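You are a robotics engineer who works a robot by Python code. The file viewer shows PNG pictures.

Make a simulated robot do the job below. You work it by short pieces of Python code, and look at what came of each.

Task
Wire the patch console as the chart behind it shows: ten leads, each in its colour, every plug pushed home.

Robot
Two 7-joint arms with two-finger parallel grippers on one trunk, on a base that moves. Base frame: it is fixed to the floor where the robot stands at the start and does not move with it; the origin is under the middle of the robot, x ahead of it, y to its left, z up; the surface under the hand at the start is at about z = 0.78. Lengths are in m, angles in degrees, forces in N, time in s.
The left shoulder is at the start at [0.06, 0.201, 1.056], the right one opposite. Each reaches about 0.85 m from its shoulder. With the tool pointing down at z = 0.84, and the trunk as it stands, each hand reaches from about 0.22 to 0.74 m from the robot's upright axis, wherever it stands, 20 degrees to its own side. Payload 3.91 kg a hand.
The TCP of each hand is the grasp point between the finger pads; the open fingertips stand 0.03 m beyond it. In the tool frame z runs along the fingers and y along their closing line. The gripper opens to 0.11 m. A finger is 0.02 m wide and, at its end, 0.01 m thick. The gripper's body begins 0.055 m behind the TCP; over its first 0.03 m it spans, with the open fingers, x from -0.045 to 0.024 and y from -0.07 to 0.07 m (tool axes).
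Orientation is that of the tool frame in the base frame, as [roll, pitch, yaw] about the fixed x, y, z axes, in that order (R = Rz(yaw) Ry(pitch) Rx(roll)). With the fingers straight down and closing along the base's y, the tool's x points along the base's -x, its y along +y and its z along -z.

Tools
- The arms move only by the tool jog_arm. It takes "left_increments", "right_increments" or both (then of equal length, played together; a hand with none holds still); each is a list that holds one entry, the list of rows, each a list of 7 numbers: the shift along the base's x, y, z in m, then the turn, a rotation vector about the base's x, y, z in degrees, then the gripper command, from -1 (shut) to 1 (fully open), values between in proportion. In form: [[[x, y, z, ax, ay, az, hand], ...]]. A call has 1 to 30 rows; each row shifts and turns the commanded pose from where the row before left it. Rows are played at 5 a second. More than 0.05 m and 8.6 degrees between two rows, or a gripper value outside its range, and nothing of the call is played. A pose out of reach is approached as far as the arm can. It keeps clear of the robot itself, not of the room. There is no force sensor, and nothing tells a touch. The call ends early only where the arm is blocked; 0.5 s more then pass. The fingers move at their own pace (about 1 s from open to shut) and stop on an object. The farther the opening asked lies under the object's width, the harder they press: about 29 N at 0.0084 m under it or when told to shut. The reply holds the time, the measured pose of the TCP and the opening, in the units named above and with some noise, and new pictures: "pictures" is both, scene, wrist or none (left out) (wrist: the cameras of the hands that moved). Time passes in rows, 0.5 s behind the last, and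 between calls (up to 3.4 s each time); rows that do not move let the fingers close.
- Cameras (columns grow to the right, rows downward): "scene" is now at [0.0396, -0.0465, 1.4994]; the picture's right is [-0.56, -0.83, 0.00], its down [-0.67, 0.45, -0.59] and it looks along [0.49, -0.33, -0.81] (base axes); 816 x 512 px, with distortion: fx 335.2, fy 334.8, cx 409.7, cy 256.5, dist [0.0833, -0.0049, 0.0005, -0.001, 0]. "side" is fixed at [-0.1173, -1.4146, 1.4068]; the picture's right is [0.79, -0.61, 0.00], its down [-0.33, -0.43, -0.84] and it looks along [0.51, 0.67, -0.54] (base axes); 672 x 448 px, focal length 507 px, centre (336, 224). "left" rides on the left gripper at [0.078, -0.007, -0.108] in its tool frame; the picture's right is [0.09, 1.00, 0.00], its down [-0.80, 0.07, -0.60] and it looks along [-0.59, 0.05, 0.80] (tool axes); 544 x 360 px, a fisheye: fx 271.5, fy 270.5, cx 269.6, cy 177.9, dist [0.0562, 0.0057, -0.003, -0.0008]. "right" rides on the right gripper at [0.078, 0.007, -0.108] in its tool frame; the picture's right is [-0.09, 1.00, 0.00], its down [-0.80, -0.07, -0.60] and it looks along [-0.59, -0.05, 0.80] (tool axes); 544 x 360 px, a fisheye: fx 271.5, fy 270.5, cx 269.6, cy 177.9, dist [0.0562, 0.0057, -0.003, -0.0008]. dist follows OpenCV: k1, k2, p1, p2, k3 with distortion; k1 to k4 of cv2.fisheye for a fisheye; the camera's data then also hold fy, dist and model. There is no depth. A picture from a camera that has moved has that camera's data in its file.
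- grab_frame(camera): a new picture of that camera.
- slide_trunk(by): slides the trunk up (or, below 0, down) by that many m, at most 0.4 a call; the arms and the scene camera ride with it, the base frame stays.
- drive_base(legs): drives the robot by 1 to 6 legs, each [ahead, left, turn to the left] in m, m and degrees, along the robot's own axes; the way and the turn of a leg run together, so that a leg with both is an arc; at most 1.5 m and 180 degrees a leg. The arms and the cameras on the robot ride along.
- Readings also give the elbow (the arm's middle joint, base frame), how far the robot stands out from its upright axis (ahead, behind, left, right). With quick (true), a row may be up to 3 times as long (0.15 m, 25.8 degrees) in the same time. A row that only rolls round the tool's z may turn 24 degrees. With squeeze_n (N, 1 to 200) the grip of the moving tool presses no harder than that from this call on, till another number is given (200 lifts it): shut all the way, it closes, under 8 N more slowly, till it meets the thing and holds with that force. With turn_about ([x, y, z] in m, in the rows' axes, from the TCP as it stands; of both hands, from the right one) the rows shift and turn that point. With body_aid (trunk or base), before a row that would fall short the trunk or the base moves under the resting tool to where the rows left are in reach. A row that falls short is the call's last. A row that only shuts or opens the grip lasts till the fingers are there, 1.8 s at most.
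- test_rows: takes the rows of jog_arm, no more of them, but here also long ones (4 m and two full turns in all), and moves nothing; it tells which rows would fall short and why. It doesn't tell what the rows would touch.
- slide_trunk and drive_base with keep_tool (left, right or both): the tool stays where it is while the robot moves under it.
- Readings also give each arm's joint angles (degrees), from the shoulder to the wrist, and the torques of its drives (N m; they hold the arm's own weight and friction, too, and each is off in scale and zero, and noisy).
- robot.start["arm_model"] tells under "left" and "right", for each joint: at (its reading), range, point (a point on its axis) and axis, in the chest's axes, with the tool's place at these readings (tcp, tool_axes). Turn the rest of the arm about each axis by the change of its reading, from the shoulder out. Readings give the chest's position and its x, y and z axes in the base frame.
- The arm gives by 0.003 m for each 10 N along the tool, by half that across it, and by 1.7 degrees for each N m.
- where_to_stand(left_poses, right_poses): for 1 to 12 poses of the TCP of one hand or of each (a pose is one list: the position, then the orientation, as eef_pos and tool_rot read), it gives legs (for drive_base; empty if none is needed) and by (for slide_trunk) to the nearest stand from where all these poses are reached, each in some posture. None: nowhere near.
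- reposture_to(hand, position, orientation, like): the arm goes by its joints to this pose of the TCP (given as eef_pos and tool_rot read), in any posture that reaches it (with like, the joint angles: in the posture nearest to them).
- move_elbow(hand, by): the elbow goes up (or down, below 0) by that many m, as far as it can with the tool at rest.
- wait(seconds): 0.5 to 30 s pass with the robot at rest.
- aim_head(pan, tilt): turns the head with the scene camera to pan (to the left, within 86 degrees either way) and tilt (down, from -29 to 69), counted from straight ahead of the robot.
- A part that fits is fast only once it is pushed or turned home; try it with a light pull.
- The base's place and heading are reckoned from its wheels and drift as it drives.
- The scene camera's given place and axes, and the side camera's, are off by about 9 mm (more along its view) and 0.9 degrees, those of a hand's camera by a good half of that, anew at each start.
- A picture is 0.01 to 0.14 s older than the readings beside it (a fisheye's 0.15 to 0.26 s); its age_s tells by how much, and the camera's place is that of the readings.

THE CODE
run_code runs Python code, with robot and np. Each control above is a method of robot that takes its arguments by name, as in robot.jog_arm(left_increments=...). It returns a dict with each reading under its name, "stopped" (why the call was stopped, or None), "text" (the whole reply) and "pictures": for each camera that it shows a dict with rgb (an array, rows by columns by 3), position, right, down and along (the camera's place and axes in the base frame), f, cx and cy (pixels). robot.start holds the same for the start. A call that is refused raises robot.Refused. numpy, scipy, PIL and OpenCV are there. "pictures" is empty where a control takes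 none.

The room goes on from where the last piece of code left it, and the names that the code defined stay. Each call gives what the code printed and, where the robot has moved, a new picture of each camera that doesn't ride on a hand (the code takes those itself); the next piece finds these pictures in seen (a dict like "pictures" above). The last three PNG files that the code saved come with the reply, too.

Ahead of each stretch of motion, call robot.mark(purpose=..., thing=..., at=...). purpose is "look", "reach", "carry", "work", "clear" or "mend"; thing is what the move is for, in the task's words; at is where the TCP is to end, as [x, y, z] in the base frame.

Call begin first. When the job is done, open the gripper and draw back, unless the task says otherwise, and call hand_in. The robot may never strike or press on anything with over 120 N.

Request:
begin()

```text
The code runs in /workdir/runs/start0.
time: 0.0
left_eef_pos: [0.4465, -0.0032, 1.0737]
left_tool_rot: [-180.0, -0.1, -180.0]
left_finger_gap: 0.11
left_joint angles: [-38.4, 34.2, -5.3, 82.6, -14.1, 75.1, 38.8]
left_joint torques: [-3.98, -13.03, 1.98, -6.42, -0.1, 0.02, 0.05]
left_elbow: [0.2118, 0.186, 1.3582]
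right_eef_pos: [0.3532, -0.3731, 1.076]
right_tool_rot: [179.9, -0.1, 180.0]
right_finger_gap: 0.11
right_joint angles: [12.2, -0.1, -3.7, 102.6, -20.2, 72.8, -10.6]
right_joint torques: [-1.12, -7.74, 3.07, -6.23, 0.03, -0.01, -0.01]
right_elbow: [0.0604, -0.3201, 1.3721]
trunk travel left (down, up): [-0.5, 0.09]
robot x, y, heading: [0.0005, 0.0024, 0.1]
stands out: [0.498, 0.287, 0.298, 0.443]
chest position: [0.0007, -0.0016, 1.0547]
chest axes: [[1.0, 0.0, -0.0015], [0.0, 1.0, 0.0009], [0.0015, -0.0009, 1.0]]
head pan, tilt: [-33.9, 53.6]
at 0 s; pictures: scene, side
```

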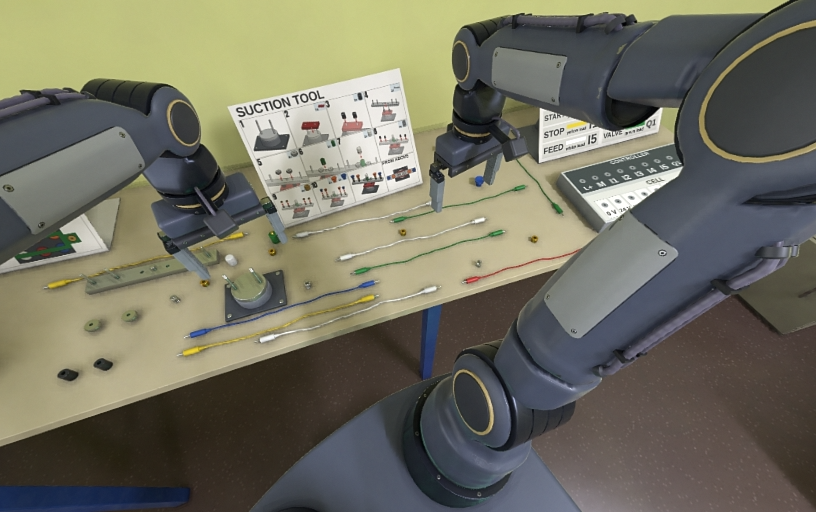

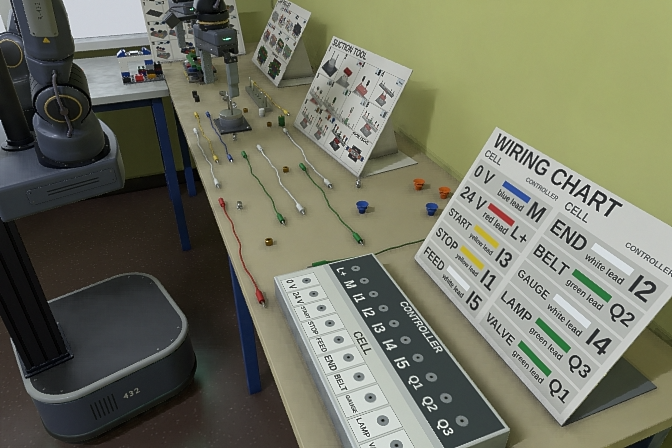

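```python
import cv2, json
from PIL import Image
print(robot.start.keys())
print(json.dumps(robot.start['arm_model'],indent=0,default=str)[:3000])
for k,v in robot.start['pictures'].items():
    print(k,{a:(b if a!='rgb' else b.shape) for a,b in v.items()})
def sv(name,rgb,scale=1,box=None):
    im=Image.fromarray(rgb)
    if box: im=im.crop(box)
    im=im.resize((int(im.width*scale),int(im.height*scale)),Image.LANCZOS)
    im.save(name)
sv('scene.png',robot.start['pictures']['scene']['rgb'],2)
sv('side.png',robot.start['pictures']['side']['rgb'],2.5)
```

```text
dict_keys(['stopped', 'text', 'time', 'left_eef_pos', 'left_tool_rot', 'left_finger_gap', 'left_joint angles', 'left_joint torques', 'left_elbow', 'right_eef_pos', 'right_tool_rot', 'right_finger_gap', 'right_joint angles', 'right_joint torques', 'right_elbow', 'trunk travel left (down, up)', 'robot x, y, heading', 'stands out', 'chest position', 'chest axes', 'head pan, tilt', 'pictures', 'arm_model'])
{
"left": {
"at": [
-38.43,
34.22,
-5.33,
82.62,
-14.08,
75.07,
38.77
],
"range": [
[
-129.0,
129.0
],
[
-84.0,
118.0
],
[
-147.0,
147.0
],
[
2.0,
152.0
],
[
-164.0,
164.0
],
[
-115.0,
115.0
],
[
-172.0,
172.0
]
],
"point": [
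[
0.0587,
0.147,
-0.151
],
[
0.0585,
0.2023,
0.0001
],
[
0.103,
0.1978,
0.0911
],
[
0.2069,
0.1874,
0.3034
],
[
0.2822,
0.127,
0.2779
],
[
0.4421,
-0.0014,
0.2237
],
[
0.4423,
-0.0015,
0.1537
]
],
"axis": [
[
-0.0014,
0.3437,
0.9391
],
[
0.6219,
0.7357,
-0.2684
],
[
-0.4393,
0.0441,
-0.8973
],
[
0.559,
0.7953,
-0.2346
],
[
-0.7538,
0.6053,
0.2556
],
[
0.6262,
0.7796,
0.0006
],
[
-0.002,
0.0009,
1.0
]
],
"slides": [
false,
false,
false,
false,
false,
false,
false
],
"tcp": [
0.4426,
-0.0016,
0.0187
],
"tool_axes": [
[
-1.0,
0.0001,
-0.002
],
[
0.0001,
1.0,
-0.0009
],
[
0.002,
-0.0009,
-1.0
]
]
},
"right": {
"at": [
12.18,
-0.11,
-3.69,
102.63,
-20.18,
72.81,
-10.65
],
"range": [
[
-129.0,
129.0
],
[
-84.0,
118.0
],
[
-147.0,
147.0
],
[
2.0,
152.0
],
[
-164.0,
164.0
],
[
-115.0,
115.0
],
[
-172.0,
172.0
]
],
"point": [
[
0.0587,
-0.1454,
-0.1507
],
[
0.0585,
-0.2005,
0.0005
],
[
0.0581,
-0.2351,
0.0958
],
[
0.0573,
-0.316,
0.3181
],
[
0.1511,
-0.3336,
0.2888
],
[
0.3505,
-0.3711,
0.2265
],
[
0.3506,
-0.3712,
0.1565
]
],
"axis": [
[
0.0014,
0.3421,
-0.9397
],
[
0.2105,
0.9185,
0.3347
],
[
-0.0033,
-0.3417,
0.9398
],
[
0.273,
0.9038,
0.3296
],
[
0.9395,
-0.1767,
-0.2936
],
[
0.1847,
0.9828,
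-0.0002
],
[
0.0019,
-0.0006,
-1.0
]
],
"slides": [
false,
false,
false,
false,
false,
false,
false
],
"tcp": [
0.3509,
-0.3712,
0.0215
],
"tool_axes": [
[
-1.0,
0.0,
-0.0019
],
[
0.0,
1.0,
-0.0006
],
[
0.0019,
-0.0006,
-1.0
]
]
}
}
scene {'position': array([ 0.0396, -0.0465,  1.4994]), 'right': array([-5.579e-01, -8.299e-01,  1.000e-04]), 'down': array([-0.6684,  0.4493, -0.5927]), 'along': array([ 0.4919, -0.3308, -0.8054]), 'f': 335.2, 'cx': 409.7, 'cy': 256.5, 'fy': 334.8, 'dist': array([ 0.0833, -0.0049,  0.0005, -0.001 ,  0.    ]), 'model': 'radial', 'age_s': 0.027, 'rgb': (512, 816, 3)}
right {'position': array([ 0.2752, -0.366 ,  1.1838]), 'right': array([8.790e-02, 9.961e-01, 2.000e-04]), 'down': array([ 0.8013, -0.0709,  0.5941]), 'along': array([ 0.5918, -0.0521, -0.8043]), 'f': 271.5, 'cx': 269.6, 'cy': 177.9, 'fy': 270.5, 'dist': array([ 0.0562,  0.0057, -0.003 , -0.0008]), 'model': 'fisheye', 'age_s': 0.245, 'rgb': (360, 544, 3)}
left {'position': array([ 0.3678, -0.01  ,  1.1812]), 'right': array([-0.0884,  0.9961,  0.0017]), 'down': array([0.8011, 0.0701, 0.5943]), 'along': array([ 0.5919,  0.0539, -0.8042]), 'f': 271.5, 'cx': 269.6, 'cy': 177.9, 'fy': 270.5, 'dist': array([ 0.0562,  0.0057, -0.003 , -0.0008]), 'model': 'fisheye', 'age_s': 0.175, 'rgb': (360, 544, 3)}
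side {'position': array([-0.1173, -1.4146,  1.4068]), 'right': array([ 0.7925, -0.6099,  0.    ]), 'down': array([-0.3275, -0.4256, -0.8435]), 'along': array([ 0.5144,  0.6685, -0.5371]), 'f': 507.1, 'cx': 336.0, 'cy': 224.0, 'age_s': 0.046, 'rgb': (448, 672, 3)}
at 0 s; pictures: scene.png, side.png
```

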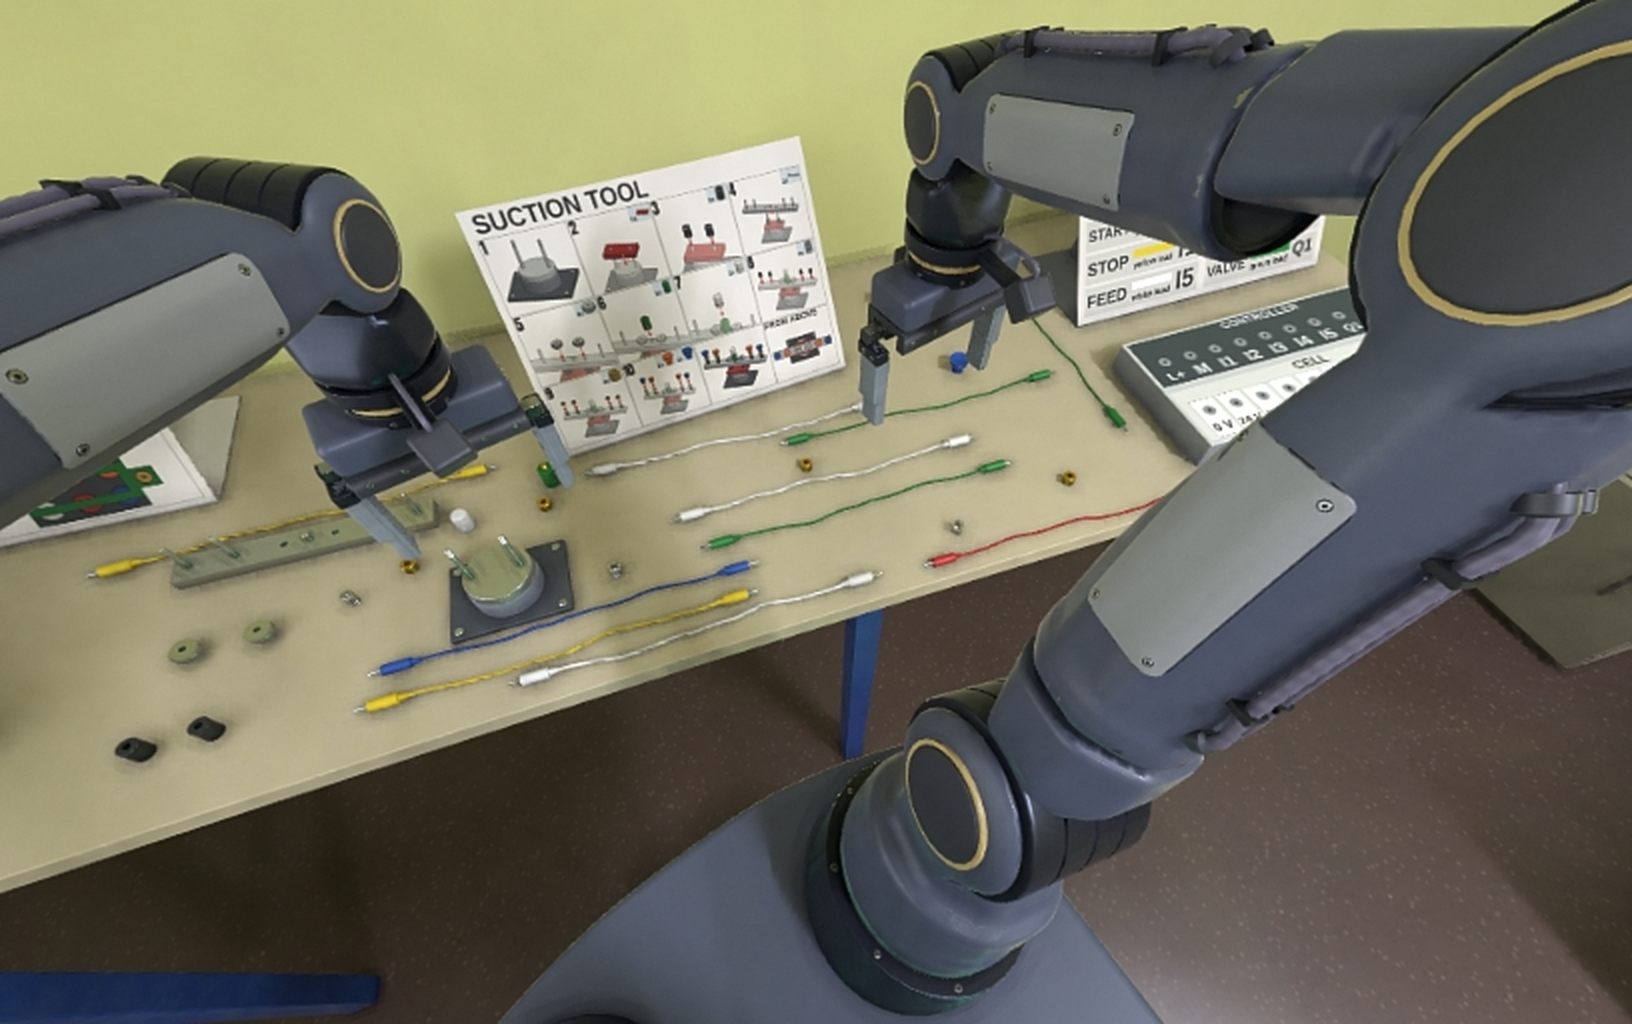

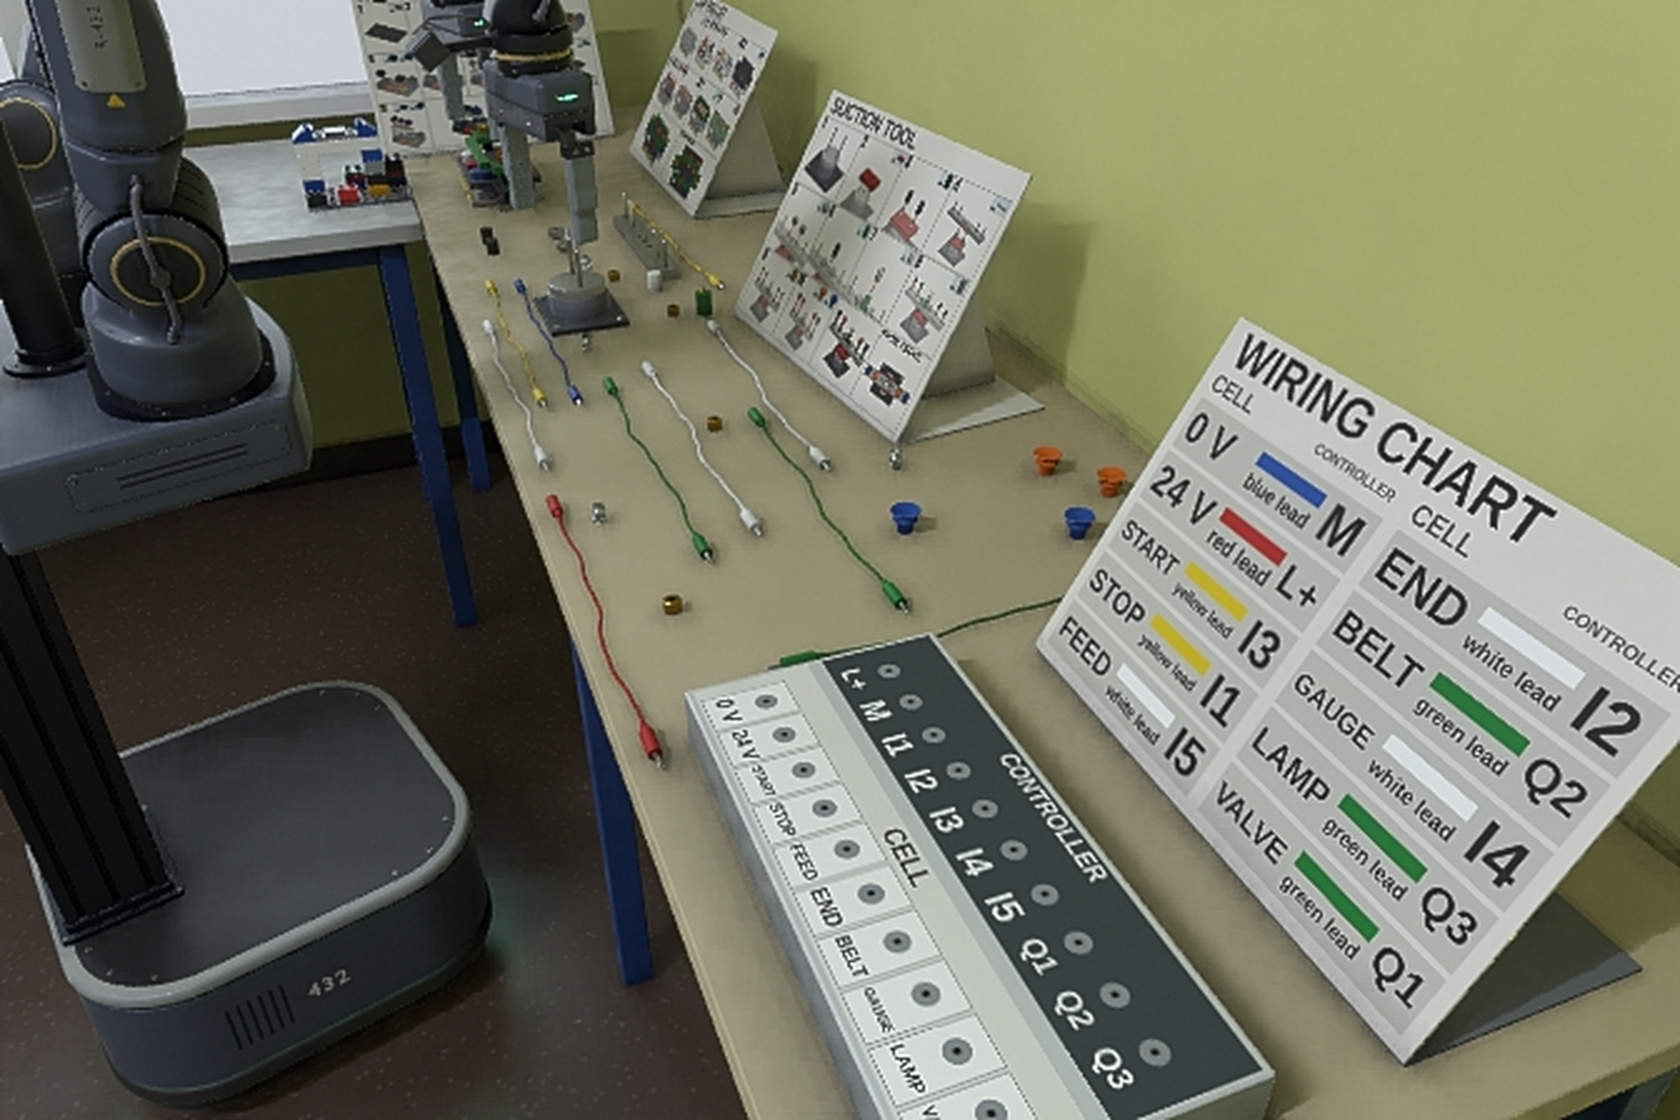

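```python
from scipy.spatial.transform import Rotation as Rot
def rays(cam,px):
    px=np.array(px,float).reshape(-1,1,2)
    K=np.array([[cam['f'],0,cam['cx']],[0,cam.get('fy',cam['f']),cam['cy']],[0,0,1]])
    m=cam.get('model')
    if m=='fisheye': n=cv2.fisheye.undistortPoints(px,K,np.array(cam['dist'],float))
    elif m=='radial': n=cv2.undistortPointsIter(px,K,np.array(cam['dist'],float),None,None,(cv2.TERM_CRITERIA_COUNT|cv2.TERM_CRITERIA_EPS,100,1e-9))
    else: n=cv2.undistortPoints(px,K,None)
    n=n.reshape(-1,2)
    d=n[:,:1]*np.array(cam['right'])+n[:,1:]*np.array(cam['down'])+np.array(cam['along'])
    return d/np.linalg.norm(d,axis=1,keepdims=True)
def onz(cam,px,z):
    d=rays(cam,px); p=np.array(cam['position'])
    return p+d*((z-p[2])/d[:,2:3])
def proj(cam,P):
    P=np.array(P,float).reshape(-1,3)-np.array(cam['position'])
    R=np.array([cam['right'],cam['down'],cam['along']])
    c=(P@R.T).reshape(-1,1,3)
    K=np.array([[cam['f'],0,cam['cx']],[0,cam.get('fy',cam['f']),cam['cy']],[0,0,1]])
    m=cam.get('model')
    if m=='fisheye': u,_=cv2.fisheye.projectPoints(c,np.zeros(3),np.zeros(3),K,np.array(cam['dist'],float))
    else: u,_=cv2.projectPoints(c,np.zeros(3),np.zeros(3),K,np.array(cam.get('dist',np.zeros(5)),float))
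    return u.reshape(-1,2)
def tri(obs):
    A=np.zeros((3,3));b=np.zeros(3)
    for cam,px in obs:
        d=rays(cam,px)[0];M=np.eye(3)-np.outer(d,d);A+=M;b+=M@np.array(cam['position'])
    P=np.linalg.solve(A,b)
    return P,[np.round(proj(c,P)[0]-np.array(px),1).tolist() for c,px in obs]
np.set_printoptions(precision=4,suppress=True,linewidth=160)
S0=robot.start['pictures']
sv('l.png',S0['left']['rgb'],2.5); sv('r.png',S0['right']['rgb'],2.5)
sc=S0['scene'];sd=S0['side']
for n,a,b in [('L+',(1166/2,362/2),(889/2.5,671/2.5)),('0V',(1210/2,409/2),(766/2.5,701/2.5)),('I5',(1339/2,316/2),(1044/2.5,894/2.5)),('brass',(1067/2,478/2),(672/2.5,604/2.5)),('redplug',(945/2,559/2),(554/2.5,505/2.5)),('blueplug',(397/2,666/2),(521/2.5,286/2.5))]:
    print(n,tri([(sc,a),(sd,b)]))
print('edge',onz(sc,[(0,445),(300,355),(560,270)],0.78))
print('edge side',onz(sd,[(430/2.5,250/2.5),(590/2.5,720/2.5),(745/2.5,1110/2.5)],0.78))
```

```text
L+ (array([ 0.37  , -0.8544,  0.8493]), [[1.5, 4.2], [4.8, -4.8]])
0V (array([ 0.2785, -0.8293,  0.8488]), [[2.0, 4.0], [5.1, -4.3]])
I5 (array([ 0.2897, -1.0885,  0.8706]), [[1.6, 4.0], [6.1, -5.9]])
brass (array([ 0.3174, -0.63  ,  0.8057]), [[1.7, 3.5], [3.8, -3.0]])
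redplug (array([ 0.3126, -0.4178,  0.8044]), [[1.3, 2.8], [2.5, -1.8]])
blueplug (array([0.5488, 0.158 , 0.7977]), [[0.5, 1.2], [0.5, -0.5]])
edge [[ 0.5384  0.4782  0.78  ]
 [ 0.3916  0.0023  0.78  ]
 [ 0.2296 -0.6364  0.78  ]]
edge side [[ 0.5234  0.4228  0.78  ]
 [ 0.1912 -0.6987  0.78  ]
 [ 0.0999 -1.047   0.78  ]]
at 0 s; pictures: l.png, r.png
```

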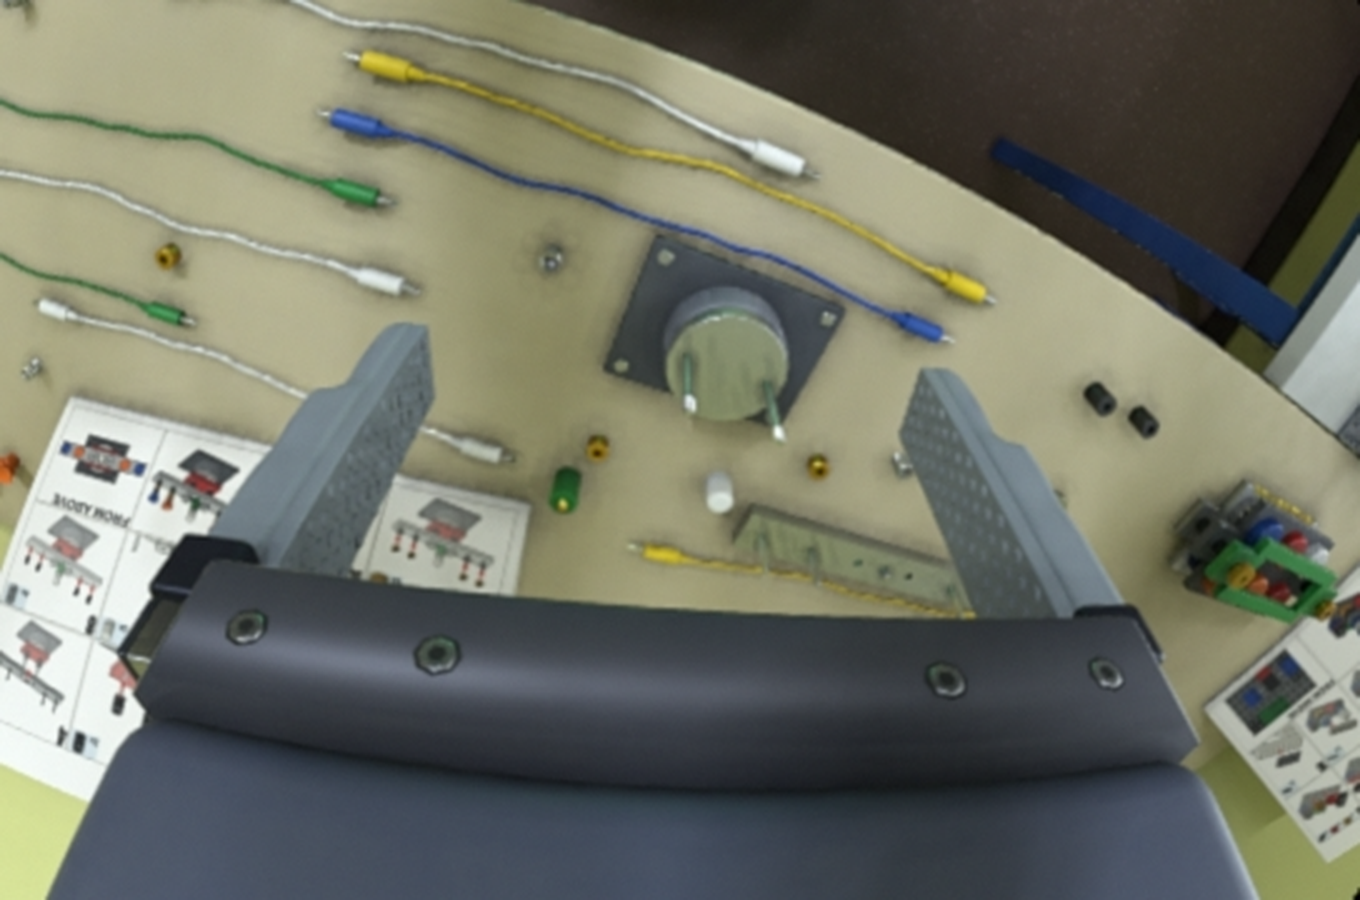

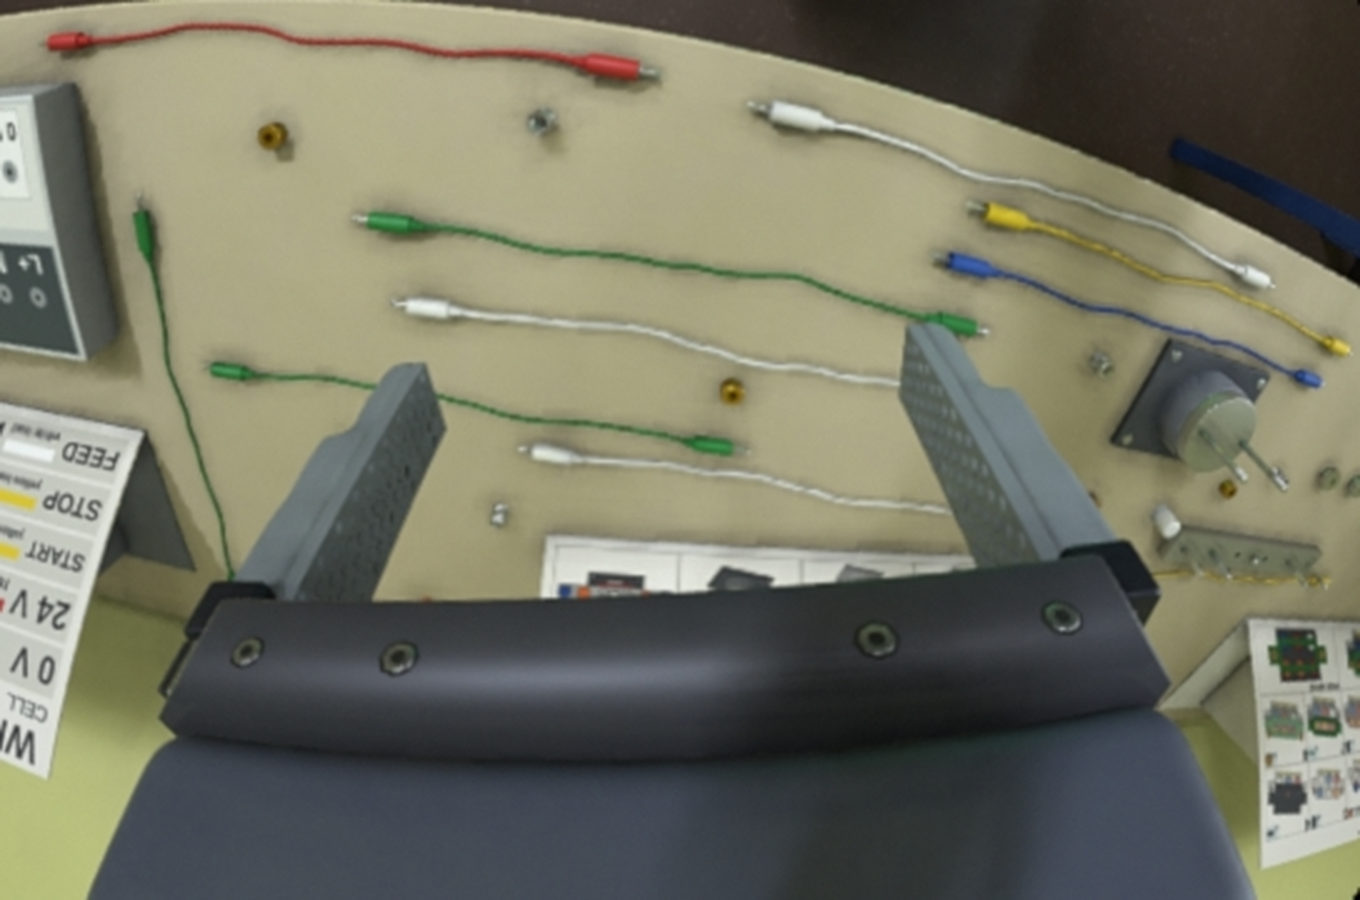

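```python
import time
def grab(c,n=4):
    acc=[];cam=None;pos=[]
    for i in range(n):
        r=robot.grab_frame(camera=c); cam=dict(r['pictures'][c]); acc.append(cam['rgb'].astype(np.float32)); pos.append(np.r_[cam['position'],cam['right'],cam['down'],cam['along']])
    p=np.mean(pos,0)
    cam['position'],cam['right'],cam['down'],cam['along']=p[:3],p[3:6],p[6:9],p[9:]
    cam['std']=np.std(pos,0)
    cam['rgb']=np.clip(np.mean(acc,0)+0.5,0,255).astype(np.uint8); cam['r']={k:v for k,v in r.items() if k!='pictures'}
    return cam
t=time.time()
A0={c:grab(c,6) for c in ['scene','side','left','right']}
print(time.time()-t)
print(A0['left']['r'])
for c in A0: print(c,A0[c]['std'],A0[c]['position'])
sv('a.png',A0['right']['rgb'],8,(200,10,360,110))
sv('b.png',A0['side']['rgb'],5,(230,230,530,448))
sv('c.png',A0['left']['rgb'],8,(110,10,270,140))
```

```text
16.028040409088135
{'stopped': None, 'text': 'taken', 'taken': ''}
scene [0. 0. 0. 0. 0. 0. 0. 0. 0. 0. 0. 0.] [ 0.0396 -0.0465  1.4994]
side [0. 0. 0. 0. 0. 0. 0. 0. 0. 0. 0. 0.] [-0.1173 -1.4146  1.4068]
left [0. 0. 0. 0. 0. 0. 0. 0. 0. 0. 0. 0.] [ 0.3678 -0.01    1.1812]
right [0. 0. 0. 0. 0. 0. 0. 0. 0. 0. 0. 0.] [ 0.2752 -0.366   1.1838]
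at 0 s; pictures: a.png, b.png, c.png
```

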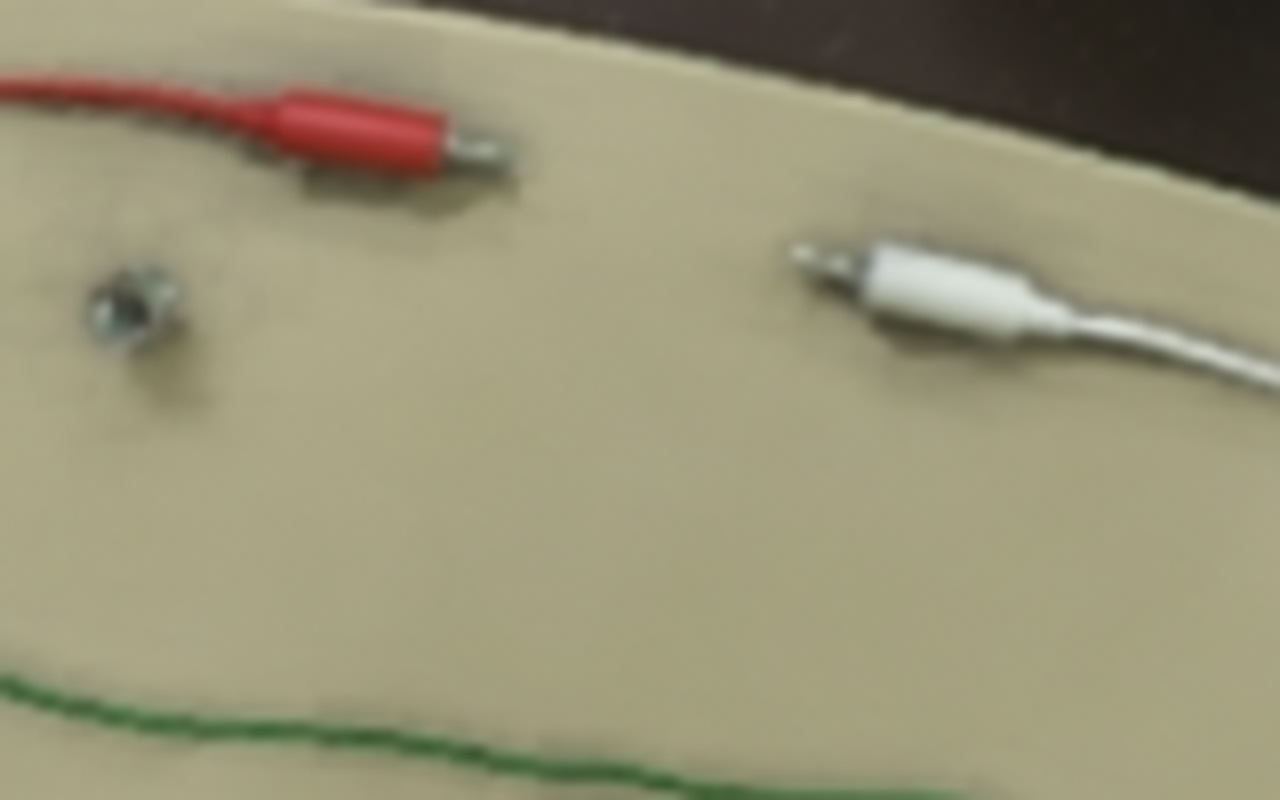

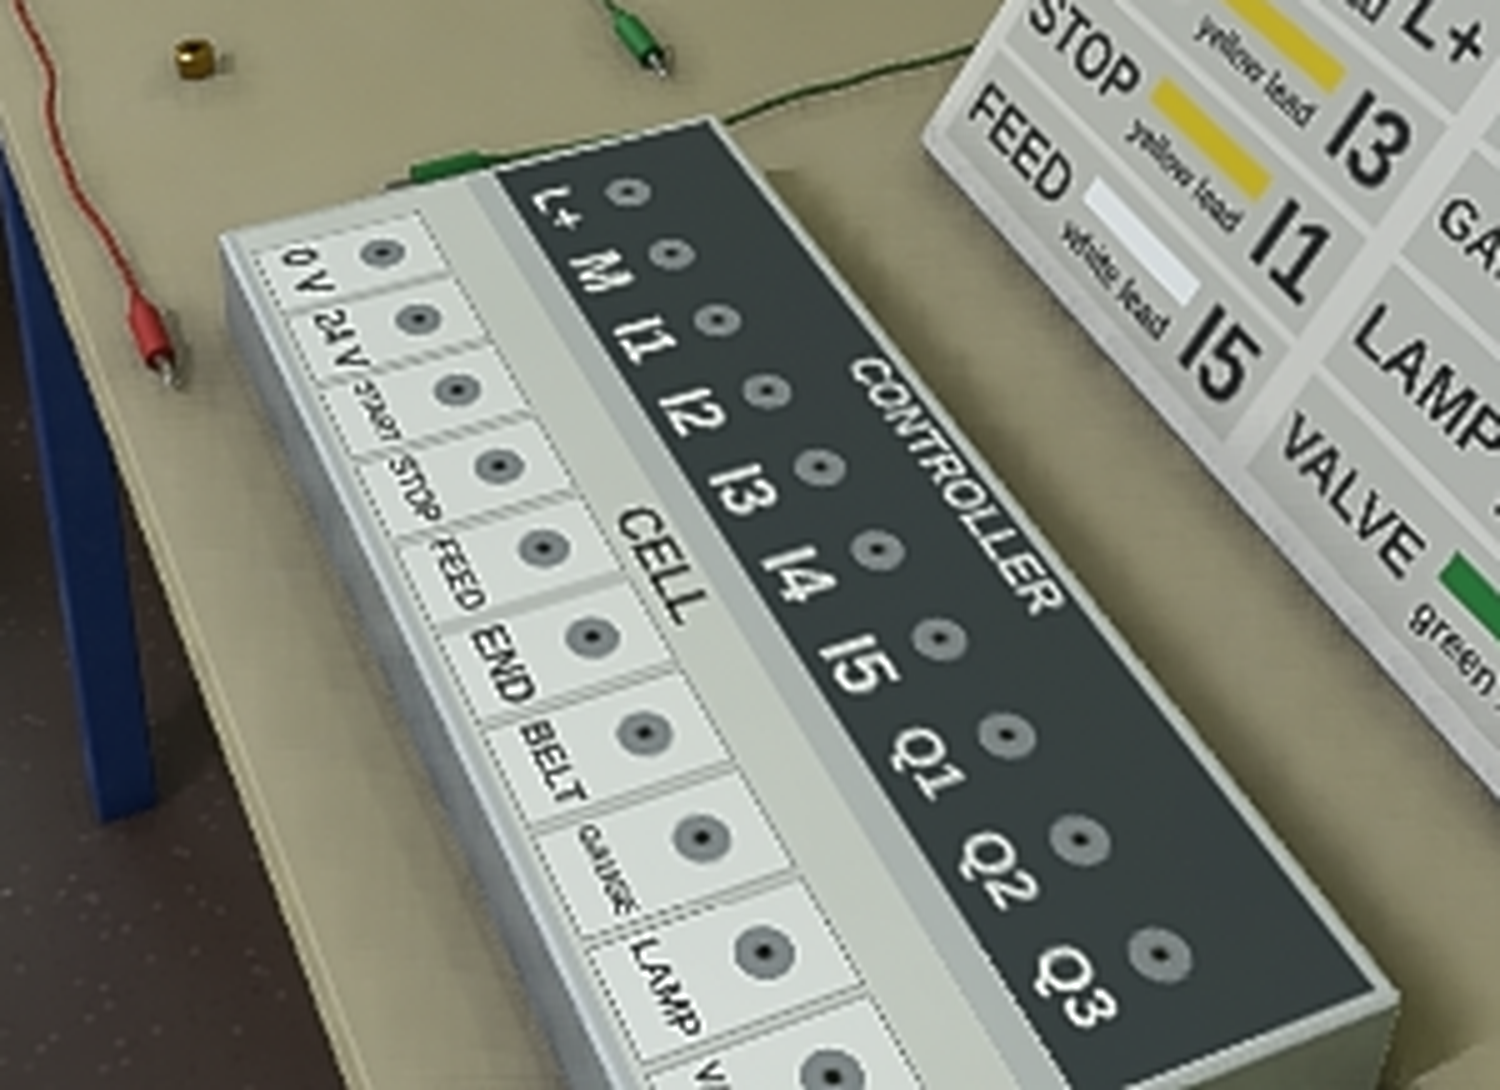

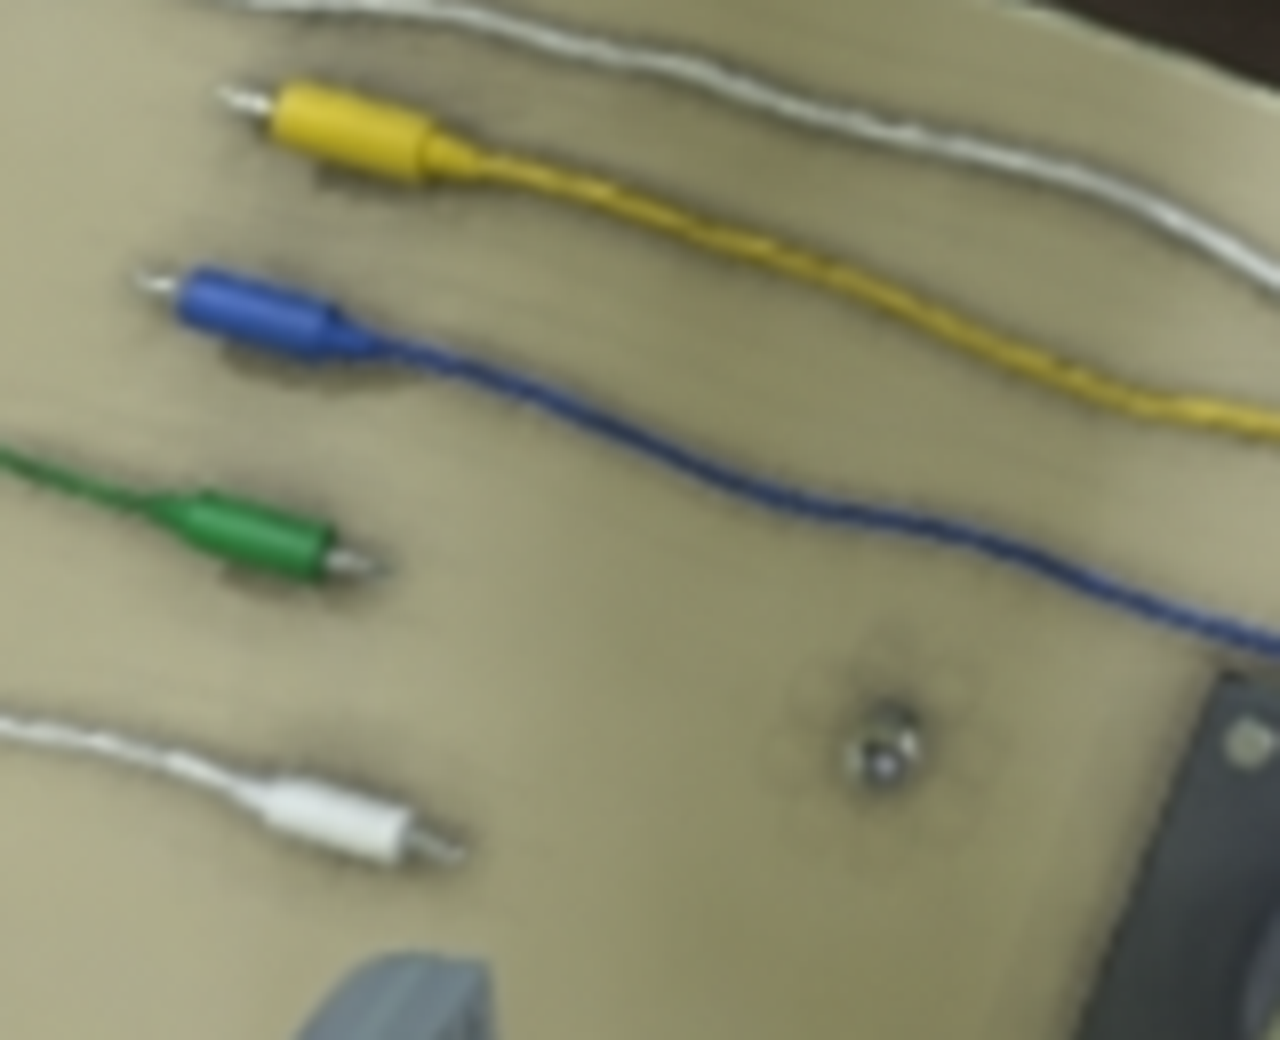

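```python
from scipy.optimize import least_squares
OB={'scene':(2,{'redL':(944,560),'w1R':(858,580),'w1L':(535,677),'y1R':(733,598),'y1L':(379,703),'bR':(737,568),'bL':(397,666),'g1L':(722,542),'g1R':(990,467),'w2L':(692,514),'w2R':(956,442),'g2L':(796,440),'g2R':(1038,376),'w3L':(604,469),'g3N':(1115,417),'y2L':(113,569),'y2R':(475,470),
 '_K0':(1166,362),'_C0':(1210,409),'_K1':(1190,355),'_C1':(1236,402),'_K6':(1315,323),'_C3':(1289,387),'_nut1':(1067,478),'_nut2':(805,464),'_nut3':(544,504),'_nut4':(408,566),'_s1':(957,527),'_s2':(616,570),'_cc1':(1122,347)}),
'right':(2.5,{'redR':(68,41),'redL':(612,67),'w1R':(795,115),'w1L':(1258,277),'y1R':(1004,215),'y1L':(1338,346),'bR':(966,265),'bL':(1310,379),'g1R':(390,222),'g1L':(959,324),'w2R':(427,308),'g2R':(229,371),'g2L':(713,446),'w3R':(550,455),'g3N':(143,230),
 '_K0':(38,297),'_C0':(10,172),'_nut1':(272,136),'_nut2':(732,391),'_nut4':(1228,488),'_s1':(541,121),'_s2':(1100,362),'_cc1':(84,360),'_cc0':(36,93)}),
'left':(2.5,{'w1L':(780,159),'y1R':(385,65),'y1L':(966,287),'bR':(355,122),'bL':(925,329),'g1L':(358,194),'w2L':(383,281),'g2L':(168,315),'w3R':(54,308),'w3L':(483,450),'y2R':(660,554),'_nut2':(168,256),'_nut3':(598,447),'_nut4':(818,466),'_s2':(551,259)}),
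'side':(2.5,{'redL':(554,505),'redR':(652,745),'w1R':(541,457),'w1L':(488,327),'y1R':(540,396),'y1L':(491,288),'bR':(573,394),'bL':(521,286),'g1L':(610,385),'g1R':(703,546),'w2L':(648,369),'w2R':(750,521),'g2L':(756,416),'g2R':(894,595),'w3L':(713,326),'w3R':(820,457),'y2R':(715,282),
 '_K0':(889,671),'_C0':(766,701),'_K1':(911,702),'_C1':(784,734),'_K6':(1044,894),'_C3':(824,808),'_nut1':(672,604),'_nut2':(714,424),'_nut3':(673,311),'_nut4':(613,275),'_s1':(599,513),'_s2':(586,342),'_cc1':(932,634),'_cc0':(686,693)})}
def adj(cam,x):
    # x: shift (camera axes) and rotation vector (camera axes)
    c=dict(cam);R=np.array([cam['right'],cam['down'],cam['along']]).T
    U,_,Vt=np.linalg.svd(R);R=U@Vt
    c['position']=np.array(cam['position'])+R@x[:3];R2=R@Rot.from_rotvec(x[3:6]).as_matrix()
    c['right'],c['down'],c['along']=R2.T;return c
names=sorted({n for s,d in OB.values() for n in d});cams=list(OB)
P0={}
for n in names:
    c=[c for c in cams if n in OB[c][1]][0];P0[n]=onz(A0[c],np.array(OB[c][1][n])/OB[c][0]-0.3,0.79 if n[:2] not in('_K','_C','_c') else 0.83)[0]
def res(x):
    r=[];P=x[25:].reshape(-1,3)
    for i,c in enumerate(cams):
        cam=adj(A0[c],x[6*i:6*i+6]);s,d=OB[c]
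        ids=[names.index(n) for n in d]
        r+=list((proj(cam,P[ids])-((np.array(list(d.values()))+0.5)/s-0.5)).ravel()/0.5)
        k=1 if c in('scene','side') else 0.55
        r+=list(x[6*i:6*i+3]/(0.006*k))+list(x[6*i+3:6*i+6]/np.radians(0.55*k))
    r+=[(P[j,2]-x[24])/0.0005 for j,n in enumerate(names) if n[0]!='_']
    return np.array(r)
x0=np.r_[np.zeros(24),0.79,np.ravel([P0[n] for n in names])]
s=least_squares(res,x0,loss='soft_l1');x=s.x
print(s.cost,x[24]);
CX={c:x[6*i:6*i+6] for i,c in enumerate(cams)}
for c in cams: print(c,CX[c][:3]*1000,np.degrees(CX[c][3:]))
PM={n:x[25:].reshape(-1,3)[j] for j,n in enumerate(names)}
for n in names: print(n,PM[n])
print(np.round(res(x),1))
```

```text
47.680246112603406 0.7898889209764037
scene [-1.5235  3.0866  4.1055] [-1.5174  0.1445  0.6278]
right [ 1.7518  2.9613 -2.2151] [ 0.276  -0.3446 -0.1692]
left [-1.6739 -2.3159  2.0015] [ 0.1599  0.0932 -0.4159]
side [-0.9622 -1.7598 -4.7256] [-0.401  -0.1664  0.3316]
_C0 [ 0.2694 -0.8174  0.8305]
_C1 [ 0.2582 -0.8552  0.831 ]
_C3 [ 0.2363 -0.9307  0.8312]
_K0 [ 0.3617 -0.8444  0.8299]
_K1 [ 0.3509 -0.8823  0.8303]
_K6 [ 0.2956 -1.0699  0.8311]
_cc0 [ 0.2298 -0.7687  0.8262]
_cc1 [ 0.4194 -0.8268  0.828 ]
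_nut1 [ 0.3074 -0.619   0.7909]
_nut2 [ 0.5229 -0.3497  0.7895]
_nut3 [ 0.6598 -0.0395  0.7878]
_nut4 [0.6609 0.1225 0.7889]
_s1 [ 0.3299 -0.4477  0.7931]
_s2 [ 0.5165 -0.0727  0.7916]
bL [0.5407 0.1677 0.7898]
bR [ 0.4369 -0.1923  0.7899]
g1L [ 0.4808 -0.1939  0.79  ]
g1R [ 0.3779 -0.5546  0.7898]
g2L [ 0.5686 -0.3645  0.7898]
g2R [ 0.4665 -0.7248  0.7899]
g3N [ 0.3455 -0.7509  0.7899]
redL [ 0.3045 -0.4042  0.79  ]
redR [ 0.201  -0.7639  0.7896]
w1L [0.4446 0.055  0.79  ]
w1R [ 0.3401 -0.304   0.7898]
w2L [ 0.5387 -0.1837  0.7899]
w2R [ 0.4388 -0.545   0.7899]
w3L [ 0.6686 -0.1241  0.79  ]
w3R [ 0.5652 -0.4856  0.7901]
y1L [0.5077 0.1897 0.7897]
y1R [ 0.4039 -0.1706  0.7899]
y2L [0.8385 0.381  0.7899]
y2R [0.7608 0.0131 0.7899]
[-1.6 -0.2  0.8 -0.4 -1.6 -0.1  2.1 -0.9  2.2 -0.2 -0.2 -0.  -1.5  0.1 -2.   0.2  3.  -0.8 -1.6  0.5  1.2 -1.   0.  -0.9  0.4  0.  -0.6  0.5  0.4  1.   0.
 -0.  -0.3  0.4 -1.4  0.2 -1.1  0.8  0.1  0.2  0.1  0.3 -0.3 -0.8  0.2  0.6  0.5  0.2  0.5  1.1  0.4  0.3  0.8  0.2 -0.7  0.1  0.2 -0.5  0.3 -1.4 -0.3  0.5
  0.7 -2.8  0.3  1.1 -0.8  0.5 -0.2 -0.5  0.4  0.  -2.8 -0.9  0.1  0.1  0.   0.1  1.2 -0.9 -0.3  0.1  0.6  0.6 -1.1  0.4  0.9 -0.6  0.2 -0.1  0.7  0.  -0.2
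 -1.   0.1  0.5 -0.9 -0.2 -1.2 -0.2  0.3 -0.  -0.4  0.1  0.1  0.6 -0.4 -0.1  0.7  1.6  0.6 -0.8 -0.   1.3  0.5  0.9 -0.7  0.9 -1.1 -0.6  0.  -0.   0.6  0.2
  0.7  0.5 -0.5  0.4 -1.9 -0.3 -0.  -0.4 -0.6 -0.2 -0.4 -0.4  0.5  1.3 -0.1 -0.1 -0.3 -0.6  0.3  0.3  0.2  0.3  0.5  0.2  0.2 -1.6 -0.5 -0.7  0.6  0.5  0.3
 -1.4  0.2  0.7 -0.8 -0.7  0.  -0.1  0.1  0.  -0.7  0.3 -1.3 -1.5  1.1  0.8 -1.8 -0.7 -0.6  0.2 -0.9  0.1  0.4  0.3  0.6 -0.3  0.2  0.1  0.2 -0.2  0.7  1.
 -0.1  0.7  1.  -1.   0.2 -0.   0.3 -0.1  0.1 -0.1  0.1 -0.1 -0.3  0.2  0.3 -0.2  0.3 -0.2 -0.2 -0.6  0.  -0.1 -0.1  0.4 -0.  -0.1  0.6  1.   0.2 -0.2 -1.4
  0.3 -0.2 -0.3 -0.8 -0.7 -0.3  0.6 -0.1  0.   0.1 -0.2 -0.2 -0.   0.1  0.2 -0.7  0.3 -0.2  0.1 -0.   0.3  0.4 -0.4  0.   0.   0. ]
at 0 s; pictures: none, as the robot has not moved
```

```python
TH=np.radians(-16.1)
RT=Rot.from_euler('z',TH).as_matrix()   # table -> base
def toT(p): return np.array(p)@RT
def toB(p): return np.array(p)@RT.T
for n in names: print(n,toT(PM[n]))
def ortho(cam,z,X=(0.3,1.1),Y=(-1.25,0.75),res=0.00125):
    xs=np.arange(X[1],X[0],-res);ys=np.arange(Y[1],Y[0],-res)
    XX,YY=np.meshgrid(xs,ys,indexing='ij');P=toB(np.stack([XX,YY,np.full_like(XX,z)],-1).reshape(-1,3))
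    d=P-cam['position'];cs=d@cam['along']/np.linalg.norm(d,axis=1)
    u=proj(cam,P);u[cs<0.3]=-10
    u=u.reshape(len(xs),len(ys),2).astype(np.float32)
    im=cv2.remap(cam['rgb'],u[...,0],u[...,1],cv2.INTER_CUBIC)
    st=0.1 if res>0.0006 else 0.02
    for x in np.arange(np.ceil(X[0]/st)*st,X[1],st):
        r=int((X[1]-x)/res);cv2.line(im,(0,r),(12,r),(255,0,255),1);cv2.putText(im,'%.2f'%x,(14,r+4),0,0.4,(255,0,255),1)
    for y in np.arange(np.ceil(Y[0]/st)*st,Y[1],st):
        c=int((Y[1]-y)/res);cv2.line(im,(c,0),(c,12),(255,0,255),1);cv2.putText(im,'%.2f'%y,(c-15,24),0,0.4,(255,0,255),1)
    return im
B0={c:adj(A0[c],CX[c]) for c in cams}
Image.fromarray(np.vstack([ortho(B0['scene'],0.787),ortho(B0['side'],0.787)])).save('a.png')
Image.fromarray(np.vstack([ortho(B0['left'],0.787),ortho(B0['right'],0.787)])).save('b.png')
Image.fromarray(ortho(B0['side'],0.83,(0.38,0.72),(-1.15,-0.62),0.0004)).save('c.png')
```

```text
_C0 [ 0.4855 -0.7106  0.8305]
_C1 [ 0.4852 -0.7501  0.831 ]
_C3 [ 0.4851 -0.8286  0.8312]
_K0 [ 0.5817 -0.7109  0.8299]
_K1 [ 0.5818 -0.7504  0.8303]
_K6 [ 0.5807 -0.9459  0.8311]
_cc0 [ 0.434  -0.6748  0.8262]
_cc1 [ 0.6322 -0.6781  0.828 ]
_nut1 [ 0.467  -0.5095  0.7909]
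_nut2 [ 0.5994 -0.191   0.7895]
_nut3 [0.6449 0.1451 0.7878]
_nut4 [0.601  0.3009 0.7889]
_s1 [ 0.4411 -0.3387  0.7931]
_s2 [0.5164 0.0734 0.7916]
bL [0.473  0.3111 0.7898]
bR [ 0.4731 -0.0636  0.7899]
g1L [ 0.5157 -0.0529  0.79  ]
g1R [ 0.5169 -0.428   0.7898]
g2L [ 0.6474 -0.1926  0.7898]
g2R [ 0.6492 -0.567   0.7899]
g3N [ 0.5402 -0.6257  0.7899]
redL [ 0.4047 -0.3039  0.79  ]
redR [ 0.405  -0.6782  0.7896]
w1L [0.4119 0.1761 0.79  ]
w1R [ 0.4111 -0.1978  0.7898]
w2L [ 0.5685 -0.0271  0.7899]
w2R [ 0.5727 -0.4019  0.7899]
w3L [0.6768 0.0662 0.79  ]
w3R [ 0.6777 -0.3098  0.7901]
y1L [0.4352 0.3231 0.7897]
y1R [ 0.4354 -0.0519  0.7899]
y2L [0.7    0.5986 0.7899]
y2R [0.7274 0.2236 0.7899]
at 0 s; pictures: a.png, b.png, c.png
```

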